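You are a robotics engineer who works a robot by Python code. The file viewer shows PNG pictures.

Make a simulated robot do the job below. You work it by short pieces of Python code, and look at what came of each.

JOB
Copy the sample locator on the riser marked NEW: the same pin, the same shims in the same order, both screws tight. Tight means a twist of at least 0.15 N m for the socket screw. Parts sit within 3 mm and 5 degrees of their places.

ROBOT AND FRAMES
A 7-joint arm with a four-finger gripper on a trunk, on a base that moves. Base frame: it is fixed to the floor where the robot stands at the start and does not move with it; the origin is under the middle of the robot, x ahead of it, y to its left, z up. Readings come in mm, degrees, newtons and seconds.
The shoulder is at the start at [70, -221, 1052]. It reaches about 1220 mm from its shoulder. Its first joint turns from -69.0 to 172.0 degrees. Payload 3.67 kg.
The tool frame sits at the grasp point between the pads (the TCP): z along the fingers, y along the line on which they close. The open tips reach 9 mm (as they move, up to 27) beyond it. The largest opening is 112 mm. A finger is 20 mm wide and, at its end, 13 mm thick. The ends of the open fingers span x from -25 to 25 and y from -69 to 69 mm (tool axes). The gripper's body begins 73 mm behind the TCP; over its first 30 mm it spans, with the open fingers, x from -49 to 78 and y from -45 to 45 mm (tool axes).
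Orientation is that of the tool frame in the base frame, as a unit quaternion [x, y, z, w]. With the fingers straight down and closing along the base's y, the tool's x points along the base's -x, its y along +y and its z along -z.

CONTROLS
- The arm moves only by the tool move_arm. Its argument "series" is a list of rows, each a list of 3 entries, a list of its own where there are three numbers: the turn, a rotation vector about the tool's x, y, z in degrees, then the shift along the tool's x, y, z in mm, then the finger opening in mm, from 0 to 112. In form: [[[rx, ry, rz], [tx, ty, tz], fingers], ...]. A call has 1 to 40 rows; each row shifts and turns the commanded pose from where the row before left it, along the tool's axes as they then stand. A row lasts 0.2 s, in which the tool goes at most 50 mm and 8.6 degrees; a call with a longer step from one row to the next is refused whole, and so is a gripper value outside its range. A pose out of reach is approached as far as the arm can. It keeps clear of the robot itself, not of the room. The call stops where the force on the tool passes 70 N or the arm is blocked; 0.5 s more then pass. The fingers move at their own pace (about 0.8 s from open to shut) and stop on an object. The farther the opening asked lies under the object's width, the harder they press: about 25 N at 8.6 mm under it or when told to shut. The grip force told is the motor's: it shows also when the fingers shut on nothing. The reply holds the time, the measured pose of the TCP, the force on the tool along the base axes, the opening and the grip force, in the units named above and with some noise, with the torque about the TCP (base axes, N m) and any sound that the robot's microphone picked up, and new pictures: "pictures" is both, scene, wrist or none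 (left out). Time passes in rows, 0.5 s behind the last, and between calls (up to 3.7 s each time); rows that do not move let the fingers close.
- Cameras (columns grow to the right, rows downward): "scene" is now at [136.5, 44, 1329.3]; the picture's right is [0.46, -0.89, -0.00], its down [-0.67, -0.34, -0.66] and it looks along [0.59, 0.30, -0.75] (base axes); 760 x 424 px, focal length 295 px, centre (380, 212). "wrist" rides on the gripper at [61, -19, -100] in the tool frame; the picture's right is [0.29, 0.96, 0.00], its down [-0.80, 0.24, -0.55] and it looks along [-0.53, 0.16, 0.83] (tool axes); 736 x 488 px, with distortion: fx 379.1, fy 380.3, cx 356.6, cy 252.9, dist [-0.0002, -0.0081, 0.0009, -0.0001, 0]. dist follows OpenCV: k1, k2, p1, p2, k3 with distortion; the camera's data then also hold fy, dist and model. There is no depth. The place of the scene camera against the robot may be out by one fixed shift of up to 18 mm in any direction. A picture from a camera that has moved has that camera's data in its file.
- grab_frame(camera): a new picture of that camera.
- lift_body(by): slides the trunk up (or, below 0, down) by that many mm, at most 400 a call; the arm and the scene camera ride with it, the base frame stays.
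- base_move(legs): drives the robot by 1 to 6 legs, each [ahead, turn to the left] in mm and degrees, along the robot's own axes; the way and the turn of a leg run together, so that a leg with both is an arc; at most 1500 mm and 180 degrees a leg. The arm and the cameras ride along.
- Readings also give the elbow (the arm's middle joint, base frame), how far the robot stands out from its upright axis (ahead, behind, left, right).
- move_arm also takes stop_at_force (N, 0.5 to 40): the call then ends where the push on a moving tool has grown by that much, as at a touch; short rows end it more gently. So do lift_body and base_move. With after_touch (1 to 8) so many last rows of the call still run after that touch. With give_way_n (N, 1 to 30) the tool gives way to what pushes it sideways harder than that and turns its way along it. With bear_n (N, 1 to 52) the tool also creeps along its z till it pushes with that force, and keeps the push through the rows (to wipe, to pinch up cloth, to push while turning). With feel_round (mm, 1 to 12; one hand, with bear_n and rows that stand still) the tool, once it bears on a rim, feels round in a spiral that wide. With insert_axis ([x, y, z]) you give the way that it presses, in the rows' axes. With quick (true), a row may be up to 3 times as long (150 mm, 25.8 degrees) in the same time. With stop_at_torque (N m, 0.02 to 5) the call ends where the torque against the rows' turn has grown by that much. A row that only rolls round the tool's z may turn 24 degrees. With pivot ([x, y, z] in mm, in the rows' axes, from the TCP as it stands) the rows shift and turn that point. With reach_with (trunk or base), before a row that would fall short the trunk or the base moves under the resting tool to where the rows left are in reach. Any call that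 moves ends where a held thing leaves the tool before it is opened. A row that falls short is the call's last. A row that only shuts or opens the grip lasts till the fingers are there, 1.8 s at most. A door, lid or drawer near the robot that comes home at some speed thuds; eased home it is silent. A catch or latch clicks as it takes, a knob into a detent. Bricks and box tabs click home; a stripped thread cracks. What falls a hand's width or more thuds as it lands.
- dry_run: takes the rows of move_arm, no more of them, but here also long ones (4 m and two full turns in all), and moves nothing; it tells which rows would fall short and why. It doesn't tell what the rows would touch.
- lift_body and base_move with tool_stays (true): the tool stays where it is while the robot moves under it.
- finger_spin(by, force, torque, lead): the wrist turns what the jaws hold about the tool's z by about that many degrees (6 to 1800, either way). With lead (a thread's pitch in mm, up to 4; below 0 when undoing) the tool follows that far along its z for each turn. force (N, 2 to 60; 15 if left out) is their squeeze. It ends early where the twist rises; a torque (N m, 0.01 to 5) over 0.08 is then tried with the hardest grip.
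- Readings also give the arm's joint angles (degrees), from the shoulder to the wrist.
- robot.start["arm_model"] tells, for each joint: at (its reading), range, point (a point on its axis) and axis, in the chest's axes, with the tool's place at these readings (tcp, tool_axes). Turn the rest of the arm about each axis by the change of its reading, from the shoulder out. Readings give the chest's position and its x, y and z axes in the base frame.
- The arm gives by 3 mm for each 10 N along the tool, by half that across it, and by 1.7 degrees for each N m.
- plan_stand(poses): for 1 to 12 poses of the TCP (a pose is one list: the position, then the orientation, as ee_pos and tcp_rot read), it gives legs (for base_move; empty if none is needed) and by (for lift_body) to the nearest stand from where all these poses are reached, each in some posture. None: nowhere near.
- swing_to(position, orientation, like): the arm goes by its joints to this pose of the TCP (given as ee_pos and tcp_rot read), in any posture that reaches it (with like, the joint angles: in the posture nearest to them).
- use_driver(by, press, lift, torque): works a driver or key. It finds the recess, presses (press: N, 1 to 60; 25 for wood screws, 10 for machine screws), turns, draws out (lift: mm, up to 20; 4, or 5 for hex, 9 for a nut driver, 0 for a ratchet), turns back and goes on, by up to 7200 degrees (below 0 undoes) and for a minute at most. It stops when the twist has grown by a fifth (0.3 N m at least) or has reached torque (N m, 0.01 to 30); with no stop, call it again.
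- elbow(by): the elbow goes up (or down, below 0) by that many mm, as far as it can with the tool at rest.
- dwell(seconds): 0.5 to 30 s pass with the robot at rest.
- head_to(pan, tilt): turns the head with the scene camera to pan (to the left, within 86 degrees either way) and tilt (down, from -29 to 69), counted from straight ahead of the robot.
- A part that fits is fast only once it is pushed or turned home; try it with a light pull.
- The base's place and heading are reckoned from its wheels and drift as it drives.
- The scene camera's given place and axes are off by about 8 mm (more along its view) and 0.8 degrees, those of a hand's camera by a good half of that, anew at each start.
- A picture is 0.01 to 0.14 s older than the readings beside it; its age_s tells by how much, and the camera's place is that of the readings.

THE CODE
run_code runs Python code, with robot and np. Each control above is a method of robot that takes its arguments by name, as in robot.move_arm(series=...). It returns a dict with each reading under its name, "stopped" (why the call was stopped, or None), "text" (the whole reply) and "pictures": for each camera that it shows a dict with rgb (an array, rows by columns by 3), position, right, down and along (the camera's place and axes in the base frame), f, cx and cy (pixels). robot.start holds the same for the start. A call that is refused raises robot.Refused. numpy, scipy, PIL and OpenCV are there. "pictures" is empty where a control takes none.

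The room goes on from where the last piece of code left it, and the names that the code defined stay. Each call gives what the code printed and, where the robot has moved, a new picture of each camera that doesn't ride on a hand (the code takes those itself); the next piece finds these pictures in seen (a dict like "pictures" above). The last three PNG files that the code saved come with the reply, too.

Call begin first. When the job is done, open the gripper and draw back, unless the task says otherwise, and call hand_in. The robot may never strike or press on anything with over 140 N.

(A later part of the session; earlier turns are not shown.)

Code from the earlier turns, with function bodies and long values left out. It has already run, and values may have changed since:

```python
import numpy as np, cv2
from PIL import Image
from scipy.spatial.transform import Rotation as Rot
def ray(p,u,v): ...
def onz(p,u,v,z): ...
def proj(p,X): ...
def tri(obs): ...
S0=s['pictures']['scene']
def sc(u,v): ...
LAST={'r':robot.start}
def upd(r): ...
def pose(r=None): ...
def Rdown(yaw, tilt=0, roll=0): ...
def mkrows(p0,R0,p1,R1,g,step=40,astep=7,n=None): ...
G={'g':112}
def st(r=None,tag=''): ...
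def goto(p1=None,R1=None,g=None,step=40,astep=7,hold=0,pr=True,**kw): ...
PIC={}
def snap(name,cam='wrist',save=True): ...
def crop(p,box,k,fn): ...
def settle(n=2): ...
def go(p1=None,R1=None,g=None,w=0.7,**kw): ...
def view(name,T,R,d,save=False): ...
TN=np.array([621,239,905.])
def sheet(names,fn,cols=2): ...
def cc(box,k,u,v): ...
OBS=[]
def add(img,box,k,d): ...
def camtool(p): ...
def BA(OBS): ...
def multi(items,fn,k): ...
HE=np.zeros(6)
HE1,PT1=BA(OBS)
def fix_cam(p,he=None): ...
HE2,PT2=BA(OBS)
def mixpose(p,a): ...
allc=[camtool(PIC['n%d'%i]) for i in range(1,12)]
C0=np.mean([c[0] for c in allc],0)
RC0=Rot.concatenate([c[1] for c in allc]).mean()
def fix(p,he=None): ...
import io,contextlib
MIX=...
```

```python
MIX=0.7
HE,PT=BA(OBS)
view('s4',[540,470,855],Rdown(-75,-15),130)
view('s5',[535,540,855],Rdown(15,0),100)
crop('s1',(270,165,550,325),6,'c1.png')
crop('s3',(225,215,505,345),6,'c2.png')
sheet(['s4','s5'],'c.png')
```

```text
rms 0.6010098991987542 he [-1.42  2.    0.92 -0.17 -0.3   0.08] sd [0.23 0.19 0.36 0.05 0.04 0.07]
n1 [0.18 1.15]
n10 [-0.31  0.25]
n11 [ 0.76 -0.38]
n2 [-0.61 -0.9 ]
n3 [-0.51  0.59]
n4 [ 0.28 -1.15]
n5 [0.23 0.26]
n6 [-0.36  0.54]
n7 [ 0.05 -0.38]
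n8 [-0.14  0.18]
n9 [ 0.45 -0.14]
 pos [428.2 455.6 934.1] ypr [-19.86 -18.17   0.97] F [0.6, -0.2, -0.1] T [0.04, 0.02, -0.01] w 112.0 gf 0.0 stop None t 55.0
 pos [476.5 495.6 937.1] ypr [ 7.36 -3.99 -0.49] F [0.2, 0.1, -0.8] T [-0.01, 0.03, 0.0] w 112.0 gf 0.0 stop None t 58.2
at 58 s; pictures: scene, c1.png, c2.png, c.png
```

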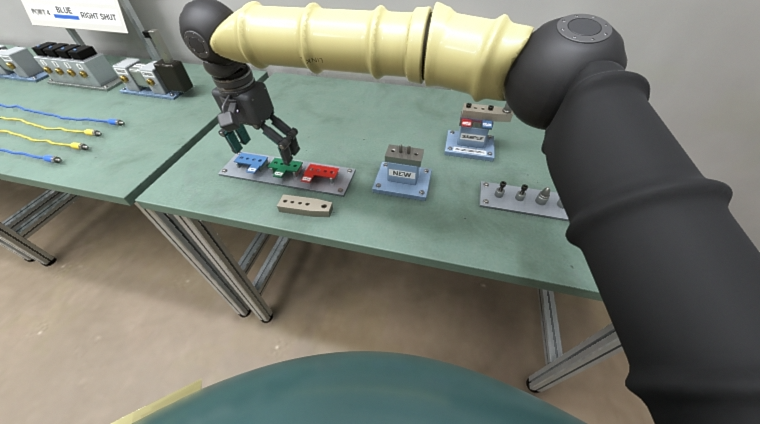

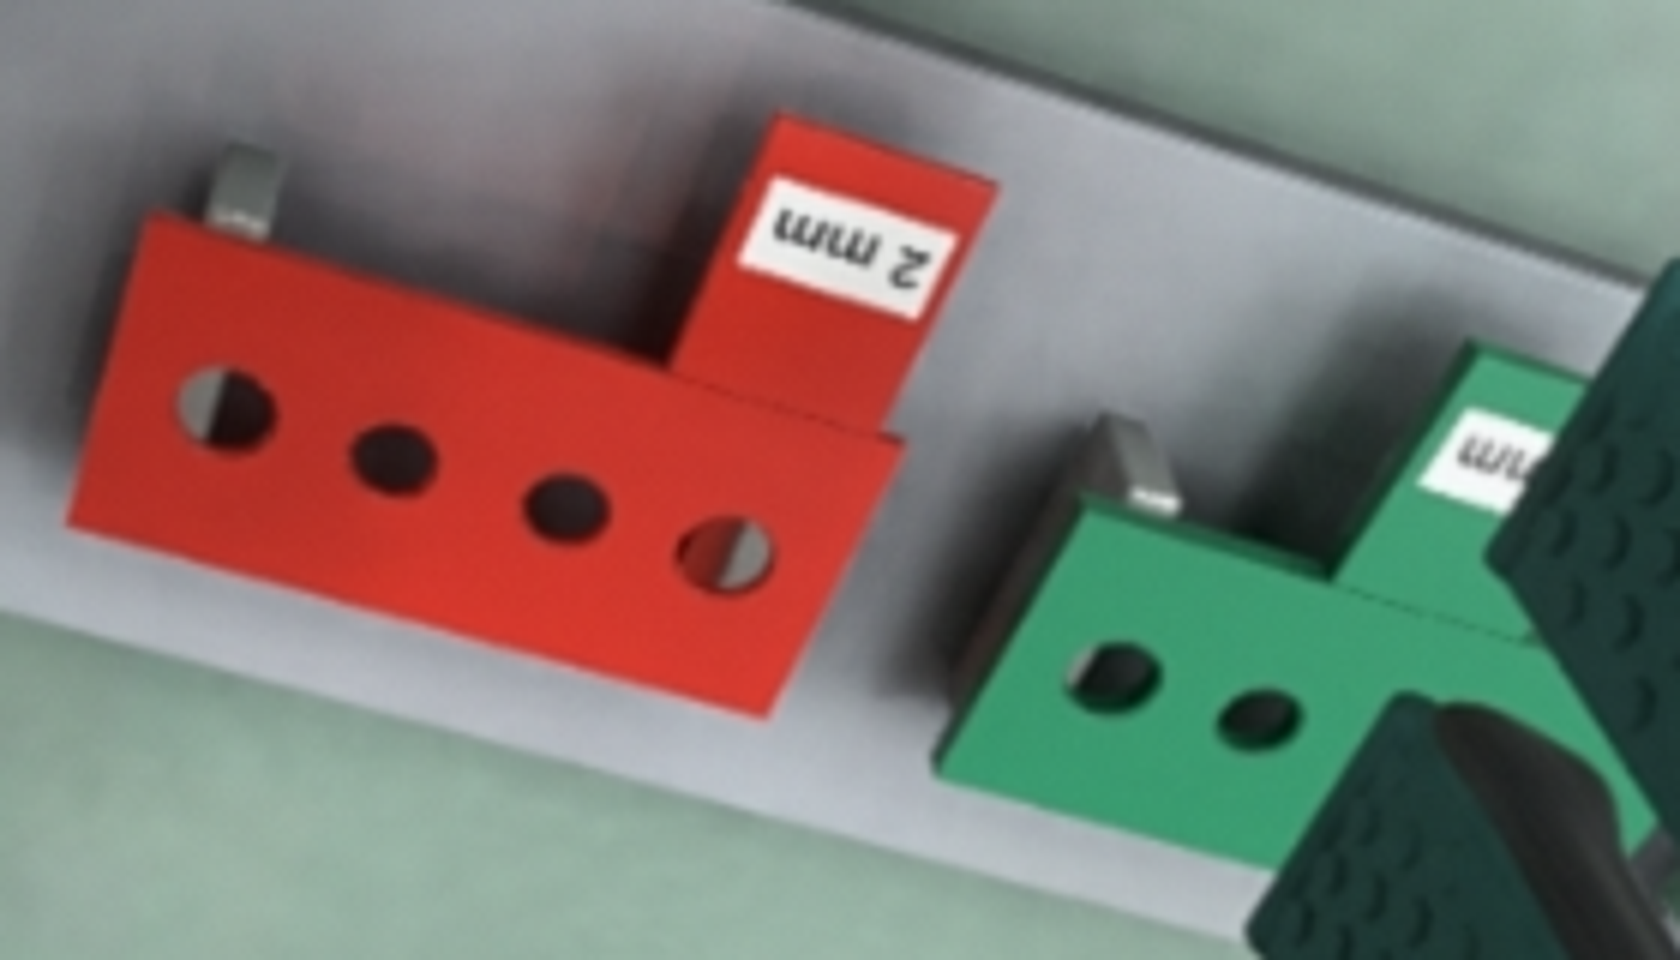

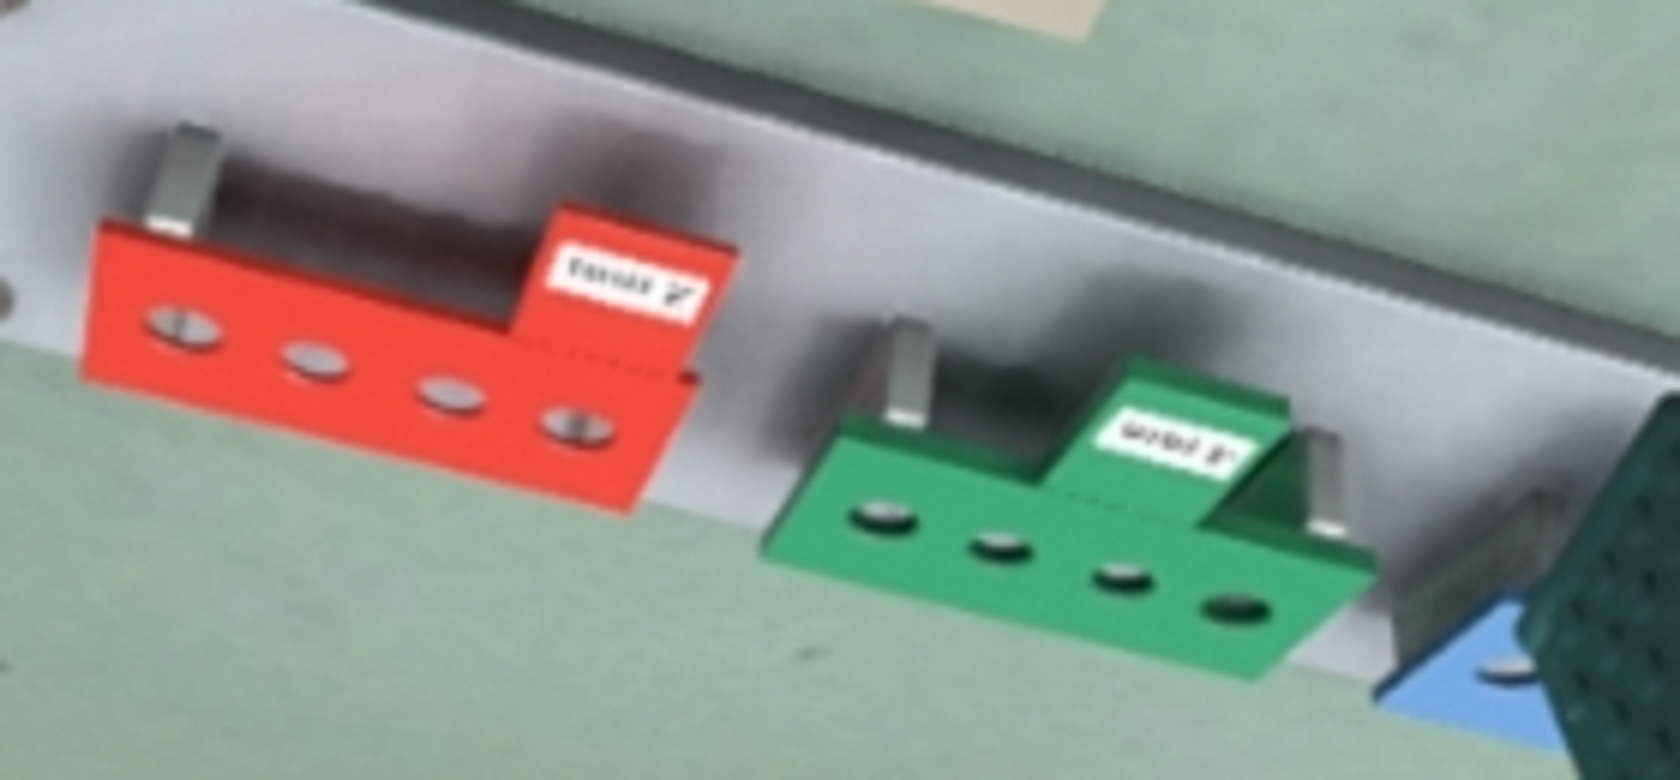

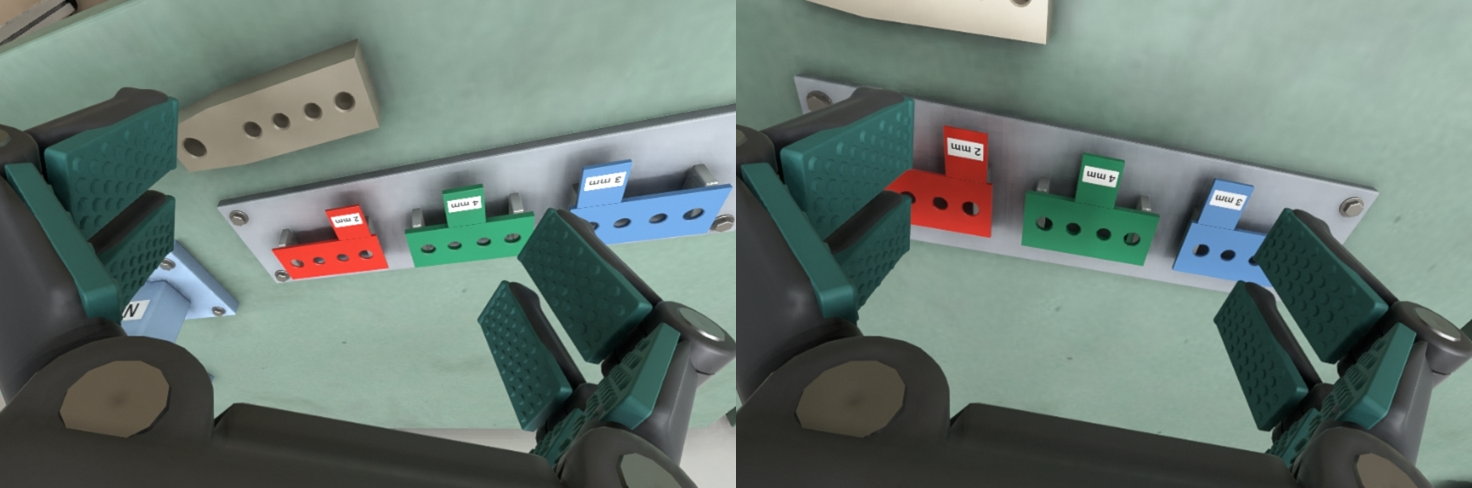

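```python
print(LAST['r']['text'])
def dry(p1,R1):
    p0,R0=pose(); r=robot.dry_run(series=mkrows(p0,R0,np.array(p1,float),R1,G['g'],60,10)); print(r['text']); return r
r=dry([490,545,937],Rdown(15))
r=dry([530,570,870],Rdown(-75))
r=dry([530,570,870],Rdown(13))
b1=(270,165);b3=(225,215)
red={}
for n,a,b,c in [('FR',(146,219),(99,231),(965,181)),('BR',(66,525),(81,378),(953,235)),('BL',(767,719),(631,516),(1067,265)),('FL',(905,445),(703,379),(1080,215)),('tabR',(778,115),(560,210),(1056,163)),('tabL',(1001,187),(742,256),(1088,172)),('hR',(226,411),(183,329),(976,213)),('dR',(394,459),(314,360),(1003,220)),('dL',(567,509),(451,395),(1030,228)),('hL',(725,556),(577,428),(1055,236))]:
    X,e=tri([(fix('s1'),*cc(b1,6,*a)),(fix('s3'),*cc(b3,6,*b)),(fix('s2'),c[0]-736,c[1])]); red[n]=X; print(n,X,e)
```

```text
t: 58.2
ee_pos: [476.5, 495.6, 937.1]
tcp_rot: [-0.064, 0.997, -0.002, 0.035]
ft_force: [0.2, 0.1, -0.8]
mean force: [-0.05, -0.03, -0.1]
ft_torque: [-0.01, 0.03, 0.0]
width: 112.0
gripper_force: 0.0
joint angles: [103.3, -23.4, 91.5, 77.9, 98.8, 89.7, -86.0]
elbow: [520.1, 21.3, 1161.8]
trunk travel left (down, up): [-500.0, 340.0]
robot x, y, heading: [1.8, 1.2, -0.1]
stands out: [605.0, 280.0, 577.0, 310.0]
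chest position: [0.9, 0.1, 1051.8]
chest axes: [[1.0, 0.0, -0.0002], [0.0, 1.0, -0.0001], [0.0002, 0.0001, 1.0]]
head pan, tilt: [27.1, 48.7]
would fall short: row 1 (row 1: joint 2 at its end (1 is at the shoulder); short by 49.0 mm and 8.0 degrees; no clear posture reaches the last pose from here; it does with the tool turned by [14.0, 4.0, 0.0] degrees about the base axes; with reach_with the robot looks for a place from which the rows are in reach)
would fall short: row 1, 2, 3, 4, 5, 6, 7, 8, 9 (row 1: joint 2 at its end (1 is at the shoulder); short by 10.0 mm and 7.0 degrees; no clear posture reaches the last pose from here; it does with the tool turned by [29.0, 8.0, 0.0] degrees about the base axes; with reach_with the robot looks for a place from which the rows are in reach)
would fall short: row 1, 2 (row 1: joint 2 at its end (1 is at the shoulder); short by 53.0 mm and 4.0 degrees; no clear posture reaches the last pose from here; it does with the tool turned by [29.0, 7.0, 0.0] degrees about the base axes; with reach_with the robot looks for a place from which the rows are in reach)
FR [543.16 380.69 845.59] [array([1. , 0.2]), array([-0.3, -0.2]), array([-0.6,  0. ])]
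BR [578.   388.94 845.39] [array([0.7, 0.2]), array([ 0.3, -0.1]), array([-1.1, -0.2])]
BL [559.79 462.61 846.58] [array([ 1.6, -0.1]), array([0.4, 0. ]), array([-2. ,  0.2])]
FL [525.78 454.49 844.94] [array([ 0.5, -0.6]), array([-0.3,  0.1]), array([-0.1,  0.4])]
tabR [504.52 424.2  845.09] [array([0.6, 0.5]), array([-0.1, -0.3]), array([-0.4, -0.2])]
tabL [499.07 445.03 845.42] [array([ 0.4, -0.4]), array([-0.5, -0. ]), array([0.2, 0.3])]
hR [557.65 396.   845.51] [array([ 0.1, -0.1]), array([-0.3, -0. ]), array([0.2, 0.1])]
dR [553.46 412.57 845.52] [array([ 0.4, -0.5]), array([-0. ,  0.2]), array([-0.3,  0.3])]
dL [549.45 430.14 845.55] [array([ 0.3, -0.4]), array([-0.1,  0.1]), array([-0.3,  0.2])]
hL [546.01 446.88 845.4 ] [array([ 0.3, -0.1]), array([0., 0.]), array([-0.3,  0.1])]
at 58 s; pictures: scene
```

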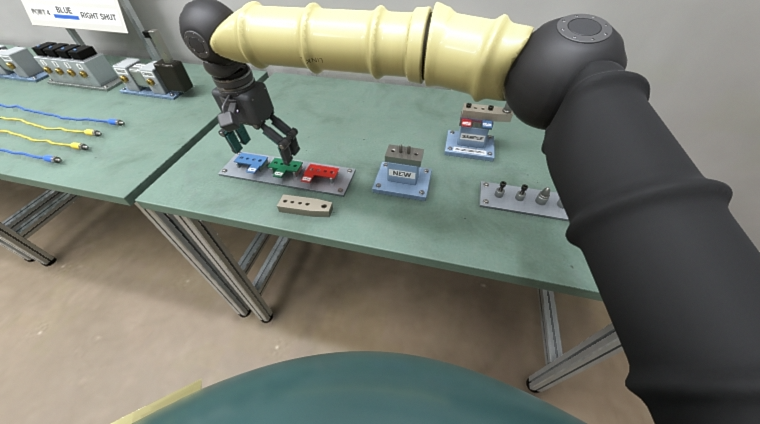

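```python
for uv in [(135,203),(400,256),(748,322)]: print(onz(S0,*uv,838))
go([470,470,1060],Rdown(10))
go([520,150,1100],Rdown(-10))
r=upd(robot.base_move(legs=[[0,22]])); print(r['text'])
r=upd(robot.head_to(pan=0,tilt=48)); 
r=upd(robot.dwell(seconds=1)); print(r['text'])
```

```text
[290.31 749.8  838.  ]
[435.7  152.93 838.  ]
[ 582.1  -418.66  838.  ]
 pos [ 470.5  471.1 1060.3] ypr [10.1   0.13 -0.22] F [0.3, 0.0, -0.2] T [-0.01, 0.01, 0.02] w 112.0 gf 0.1 stop None t 60.3
 pos [ 516.9  149.7 1100.4] ypr [-10.1    0.02   0.23] F [0.0, 0.2, 0.0] T [0.0, 0.01, 0.0] w 112.0 gf 0.0 stop None t 63.3
t: 64.9
ee_pos: [423.3, 333.6, 1100.3]
tcp_rot: [-0.107, 0.994, 0.002, 0.0]
ft_force: [0.2, -0.9, -0.5]
ft_torque: [0.02, -0.03, 0.01]
width: 112.0
gripper_force: 0.1
joint angles: [112.4, 15.7, 99.1, 109.0, 115.4, 96.4, -73.3]
elbow: [624.6, -96.3, 1251.1]
trunk travel left (down, up): [-500.0, 340.0]
robot x, y, heading: [-1.5, 1.7, 22.2]
stands out: [625.0, 280.0, 300.0, 399.0]
chest position: [-0.0, 0.6, 1051.8]
chest axes: [[0.9254, 0.3789, -0.0002], [-0.3789, 0.9254, 0.0005], [0.0004, -0.0004, 1.0]]
head pan, tilt: [27.1, 48.7]
t: 67.2
ee_pos: [423.4, 333.6, 1100.2]
tcp_rot: [-0.106, 0.994, 0.002, -0.001]
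ft_force: [-0.3, 0.0, 0.2]
mean force: [-0.05, 0.01, -0.08]
ft_torque: [-0.02, 0.01, -0.03]
width: 112.0
gripper_force: 0.2
joint angles: [112.3, 15.7, 99.1, 109.0, 115.4, 96.3, -73.3]
elbow: [623.8, -99.6, 1249.1]
trunk travel left (down, up): [-500.0, 340.0]
robot x, y, heading: [-1.5, 1.7, 22.1]
stands out: [625.0, 280.0, 300.0, 399.0]
chest position: [-0.1, 0.9, 1051.8]
chest axes: [[0.9259, 0.3778, -0.0002], [-0.3778, 0.9259, 0.0002], [0.0003, -0.0001, 1.0]]
head pan, tilt: [0.0, 48.0]
at 67 s; pictures: scene
```

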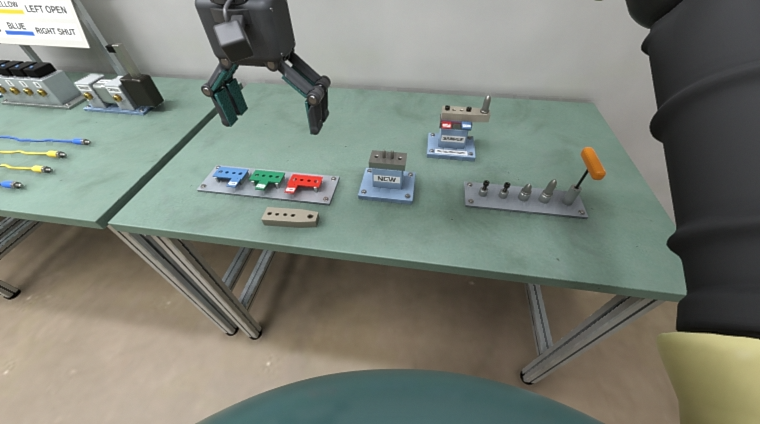

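```python
def grip(g,n=1,pr=True,**kw):
    G['g']=g
    r=upd(robot.move_arm(series=[[[0,0,0],[0,0,0],float(g)]]*n,**kw))
    if pr: st(r)
    return r
go([400,170,1130],Rdown(-70))
for g in (40,22,12,0):
    grip(g,2); upd(robot.dwell(seconds=0.5)); snap('f%d'%g,save=False); snap('fs%d'%g,'scene',save=False)
sheet(['f40','f22','f12','f0'],'c.png')
sheet(['fs40','fs22','fs12','fs0'],'c1.png')
```

```text
pos [ 399.3  169.3 1129.1] ypr [-70.05   0.1    0.35] F [0.0, -0.1, 0.6] T [0.01, -0.01, -0.01] w 112.0 gf 0.1 stop None t 70.7
 pos [ 400.4  170.1 1129.5] ypr [-70.05   0.04   0.25] F [-0.3, 0.7, 0.2] T [-0.03, -0.02, 0.01] w 39.4 gf 0.1 stop None t 71.9
 pos [ 399.6  170.2 1129.5] ypr [-70.05   0.04   0.25] F [0.4, 0.2, -0.5] T [-0.02, 0.0, -0.04] w 21.7 gf 0.0 stop None t 73.2
 pos [ 399.8  170.6 1129.1] ypr [-70.05   0.04   0.25] F [-0.7, 0.1, 0.1] T [-0.03, 0.01, 0.0] w 11.7 gf 0.1 stop None t 75.1
 pos [ 400.   172.4 1128.3] ypr [-70.05   0.2    0.28] F [-0.8, -0.9, -0.1] T [0.01, 0.04, 0.01] w 0.0 gf 20.8 stop None t 76.4
at 77 s; pictures: scene, c.png, c1.png
```

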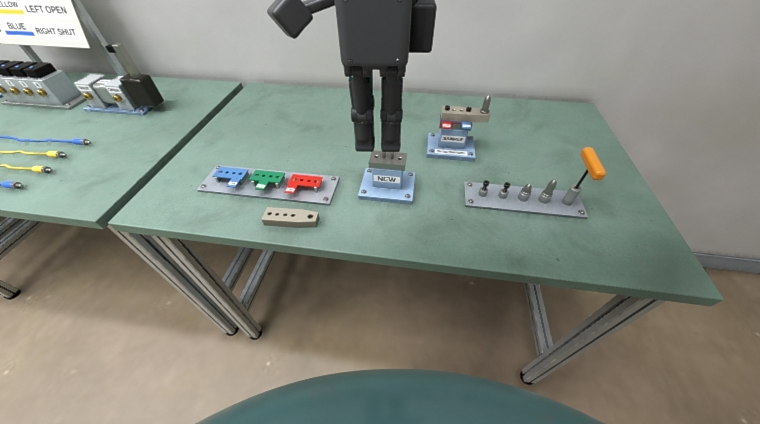

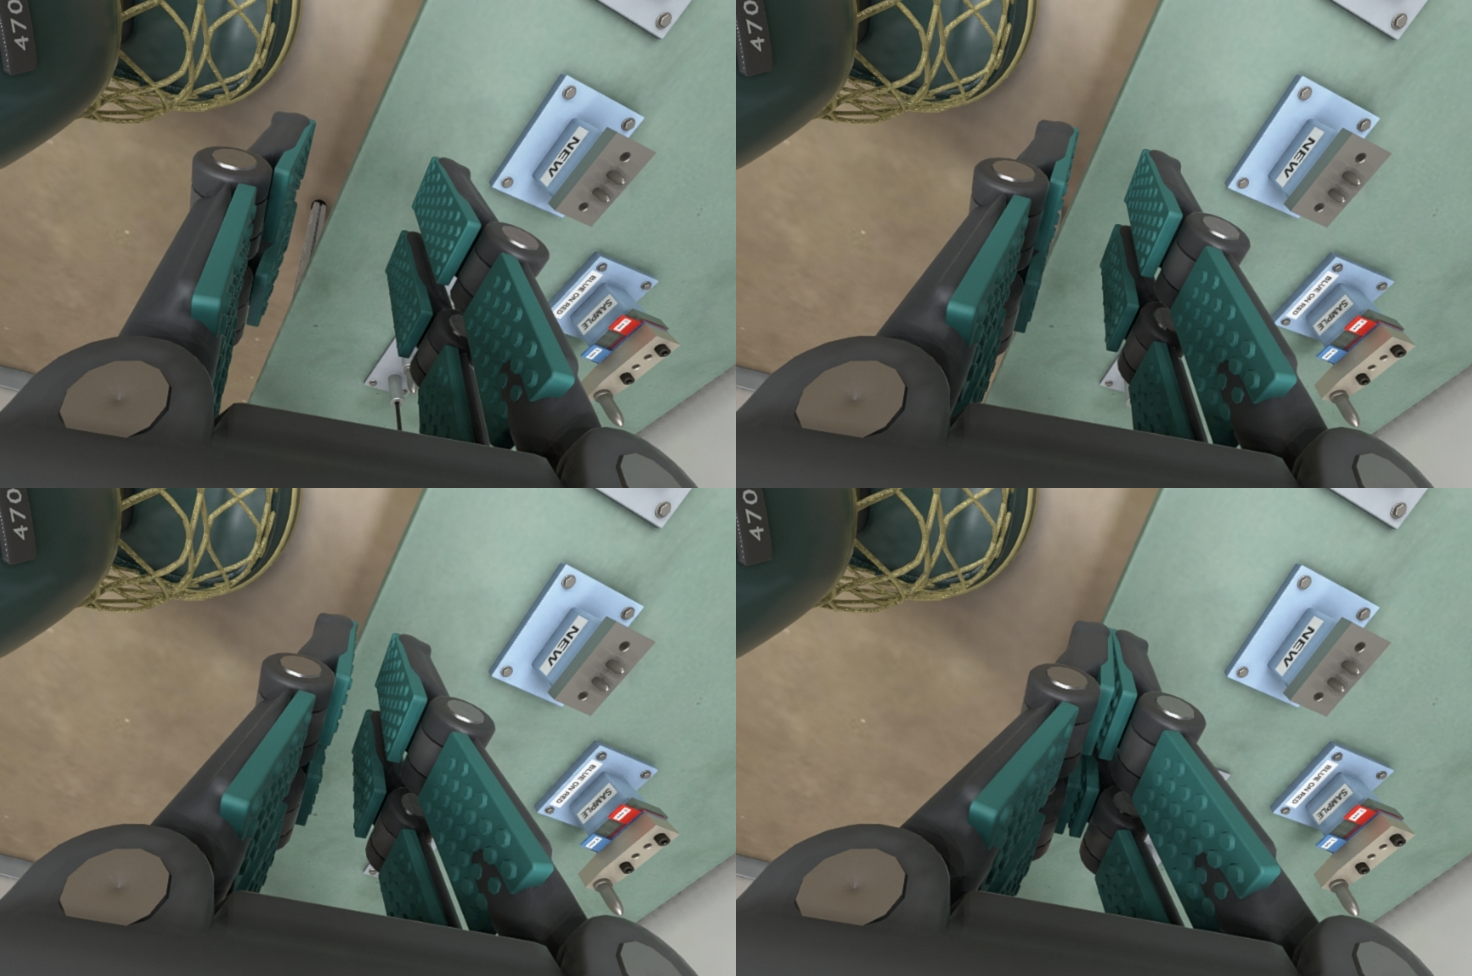

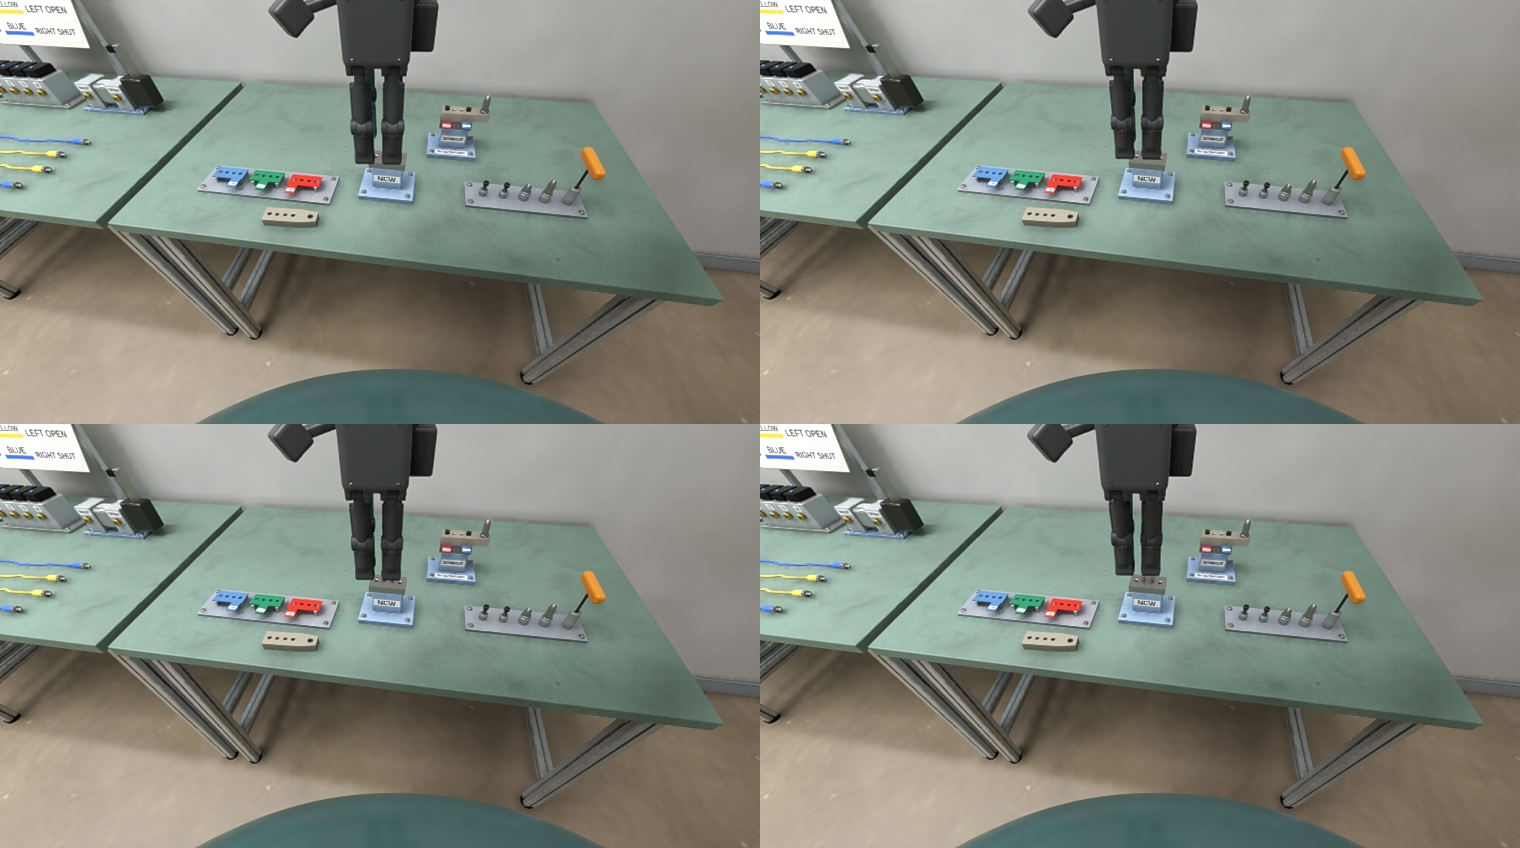

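```python
multi([('f40',(240,100,260,270)),('f22',(240,100,260,270))],'c1.png',4)
multi([('f12',(270,100,220,270)),('f0',(270,100,220,270))],'c2.png',4)
def toolcam(he=None):
    he=HE if he is None else he
    q=dict(PIC['n1']); Rc=(RC0*Rot.from_rotvec(he[3:6],degrees=True)).as_matrix()
    q['position']=C0+he[:3]; q['right'],q['down'],q['along']=Rc.T
    return q
TC=toolcam()
def onplane(p,u,v,ax,val):
    o,d=ray(p,u,v); return o+d*(val-o[ax])/d[ax]
print('open')
for uv in [(547,208),(517,258),(596,363),(651,308),(502,281),(477,318),(524,431),(570,393)]: print(uv,onplane(TC,*uv,1,56))
for uv in [(178,98),(177,167),(86,235),(66,153),(175,196),(174,246)]: print(uv,onplane(TC,*uv,1,-56))
```

```text
open
(547, 208) [23.97 56.    9.41]
(517, 258) [ 4.69 56.    8.46]
(596, 363) [  8.19  56.   -39.11]
(651, 308) [ 26.21  56.   -39.48]
(502, 281) [-5.71 56.    8.56]
(477, 318) [-24.95  56.     9.2 ]
(524, 431) [-22.98  56.   -37.7 ]
(570, 393) [ -2.58  56.   -39.65]
(178, 98) [ 25.45 -56.     6.82]
(177, 167) [  5.34 -56.     7.83]
(86, 235) [  9.  -56.  -36.3]
(66, 153) [ 26.64 -56.   -38.91]
(175, 196) [ -3.93 -56.     7.05]
(174, 246) [-23.11 -56.     7.61]
at 77 s; pictures: c2.png
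```

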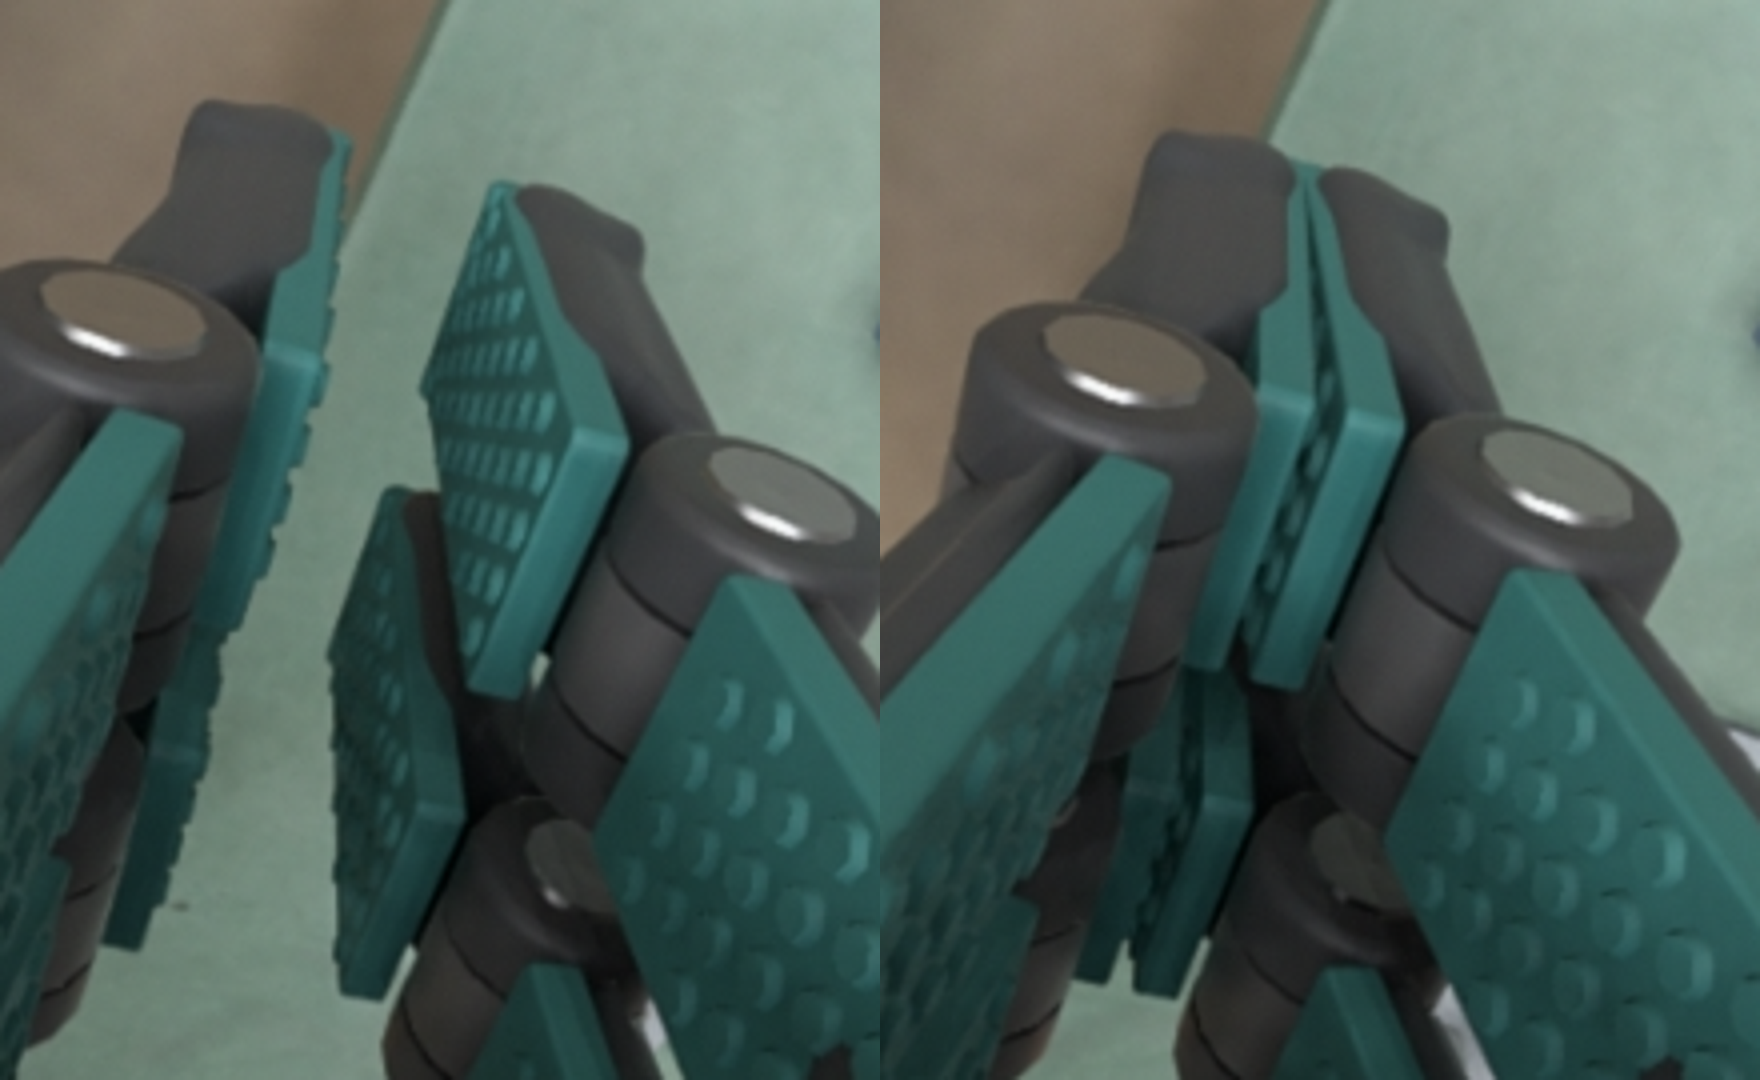

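```python
print('w12',[onplane(TC,*cc((270,100),4,*uv),0,x) for uv,x in [((492,184),25),((421,388),5),((384,490),-5),((329,650),-25),((352,137),25)]])
print('w0',onplane(TC,*cc((50,100),4,1306,163),0,25))
print('w40',onplane(TC,433,157,0,25),onplane(TC,316,122,0,25))
print('w22',onplane(TC,1143-736,150,0,25),onplane(TC,1079-736,130,0,25))
YD=-167
go([520,220,1060],Rdown(-110),g=112)
view('m1',TN,Rdown(-110,0),90)
view('m2',TN,Rdown(YD,0),70)
view('m3',TN,Rdown(YD,25),70)
go([620,330,1020],Rdown(YD))
view('s6',[550,425,845],Rdown(YD,10),90)
view('s7',[510,600,845],Rdown(YD,10),90)
view('s8',[510,600,845],Rdown(-100,0),90)
sheet(['m1','m2','m3','s6','s7','s8'],'c.png')
print(LAST['r']['text'])
```

```text
w12 [array([25.  ,  5.05, 22.7 ]), array([ 5.  ,  5.66, 25.6 ]), array([-5.  ,  5.28, 23.99]), array([-25.  ,   5.77,  25.94]), array([25.  , -6.73, 24.07])]
w0 [25.   -0.53 23.03]
w40 [25.   19.23 23.49] [ 25.   -20.35  23.45]
w22 [25.    9.98 22.62] [ 25.   -11.57  23.53]
 pos [ 520.   218.3 1060.4] ypr [-109.95   -0.38    0.15] F [-0.7, 0.3, 0.6] T [0.01, 0.02, -0.01] w 111.5 gf 0.0 stop None t 79.3
 pos [623.5 287.9 979.8] ypr [-109.95   -0.03   -0.16] F [1.0, 0.2, -0.7] T [0.0, -0.01, -0.03] w 111.5 gf 0.1 stop None t 81.5
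 pos [655.8 259.3 964.2] ypr [-166.79   -0.06   -0.47] F [-0.4, 0.0, 0.6] T [-0.03, -0.01, -0.01] w 111.5 gf 0.0 stop None t 84.5
 pos [627.3 251.7 973.2] ypr [-167.24   25.08    0.25] F [0.0, 0.5, 0.2] T [0.0, -0.03, 0.04] w 111.5 gf 0.0 stop None t 86.8
 pos [ 619.   330.4 1019.9] ypr [-166.91    0.      0.  ] F [-0.7, 0.0, -1.4] T [0.0, 0.03, 0.02] w 111.5 gf 0.1 stop None t 88.7
 pos [579.7 446.3 925.9] ypr [-166.95    9.89    0.32] F [-0.9, -0.4, -0.4] T [0.0, 0.0, -0.01] w 111.5 gf 0.0 stop None t 90.9
 pos [539.8 622.3 927.4] ypr [-167.09   10.05   -0.02] F [0.2, -0.8, -0.1] T [0.0, 0.02, 0.02] w 111.5 gf 0.1 stop None t 93.4
 pos [504.4 649.2 920.9] ypr [-100.07    0.06   -0.25] F [-0.1, 0.2, 0.4] T [-0.01, 0.02, 0.0] w 111.5 gf 0.0 stop None t 96.9
t: 96.9
ee_pos: [504.4, 649.2, 920.9]
tcp_rot: [0.766, 0.642, -0.001, -0.002]
ft_force: [-0.1, 0.2, 0.4]
mean force: [-0.18, -0.14, -0.13]
ft_torque: [-0.01, 0.02, 0.0]
width: 111.5
gripper_force: 0.0
joint angles: [107.1, -16.8, 76.1, 59.3, 114.1, 82.6, 14.8]
elbow: [516.9, 168.6, 1189.5]
trunk travel left (down, up): [-500.0, 340.0]
robot x, y, heading: [-1.5, 1.7, 22.1]
stands out: [791.0, 280.0, 494.0, 305.0]
chest position: [0.0, 0.3, 1052.2]
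chest axes: [[0.9259, 0.3778, -0.0002], [-0.3778, 0.9259, -0.0001], [0.0002, 0.0001, 1.0]]
head pan, tilt: [0.0, 48.0]
at 97 s; pictures: scene, c.png
```

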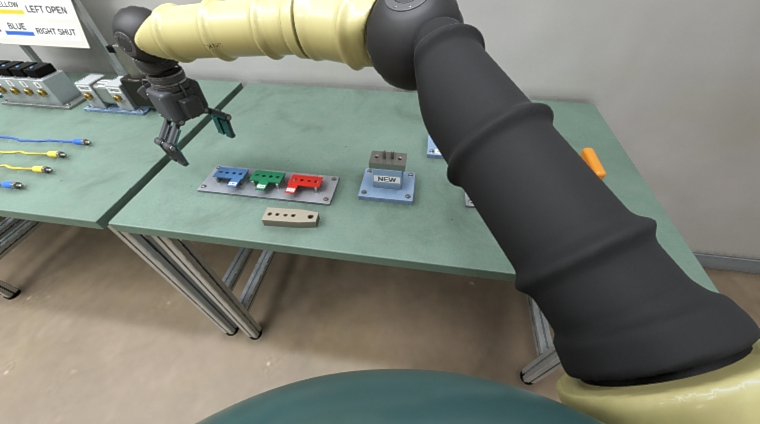

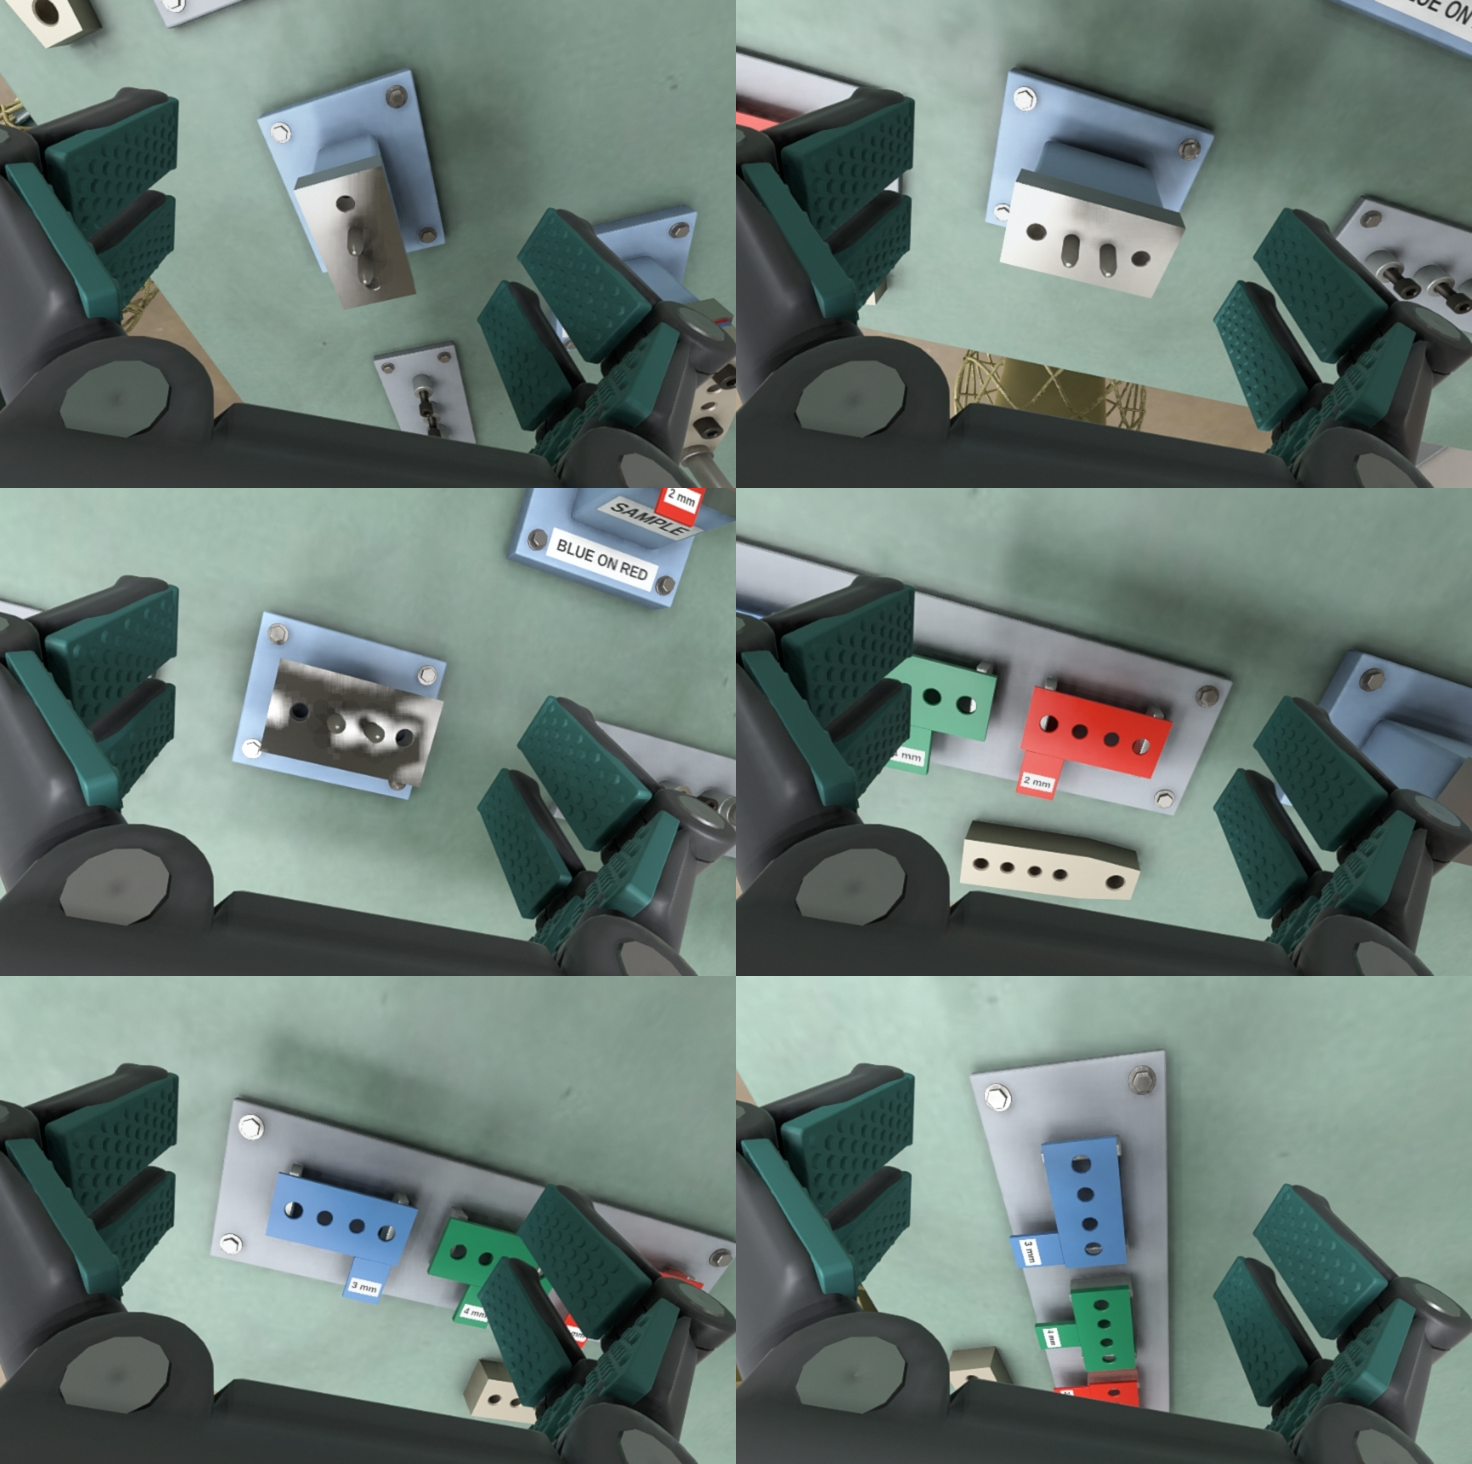

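```python
multi([('m1',(240,55,225,270)),('m2',(250,55,240,270))],'d1.png',4)
multi([('m3',(220,110,240,220)),('s6',(270,150,240,220))],'d2.png',4)
multi([('s7',(255,150,180,190)),('s8',(245,130,180,190))],'d3.png',5)
```

```text
at 97 s; pictures: d1.png, d2.png, d3.png
```

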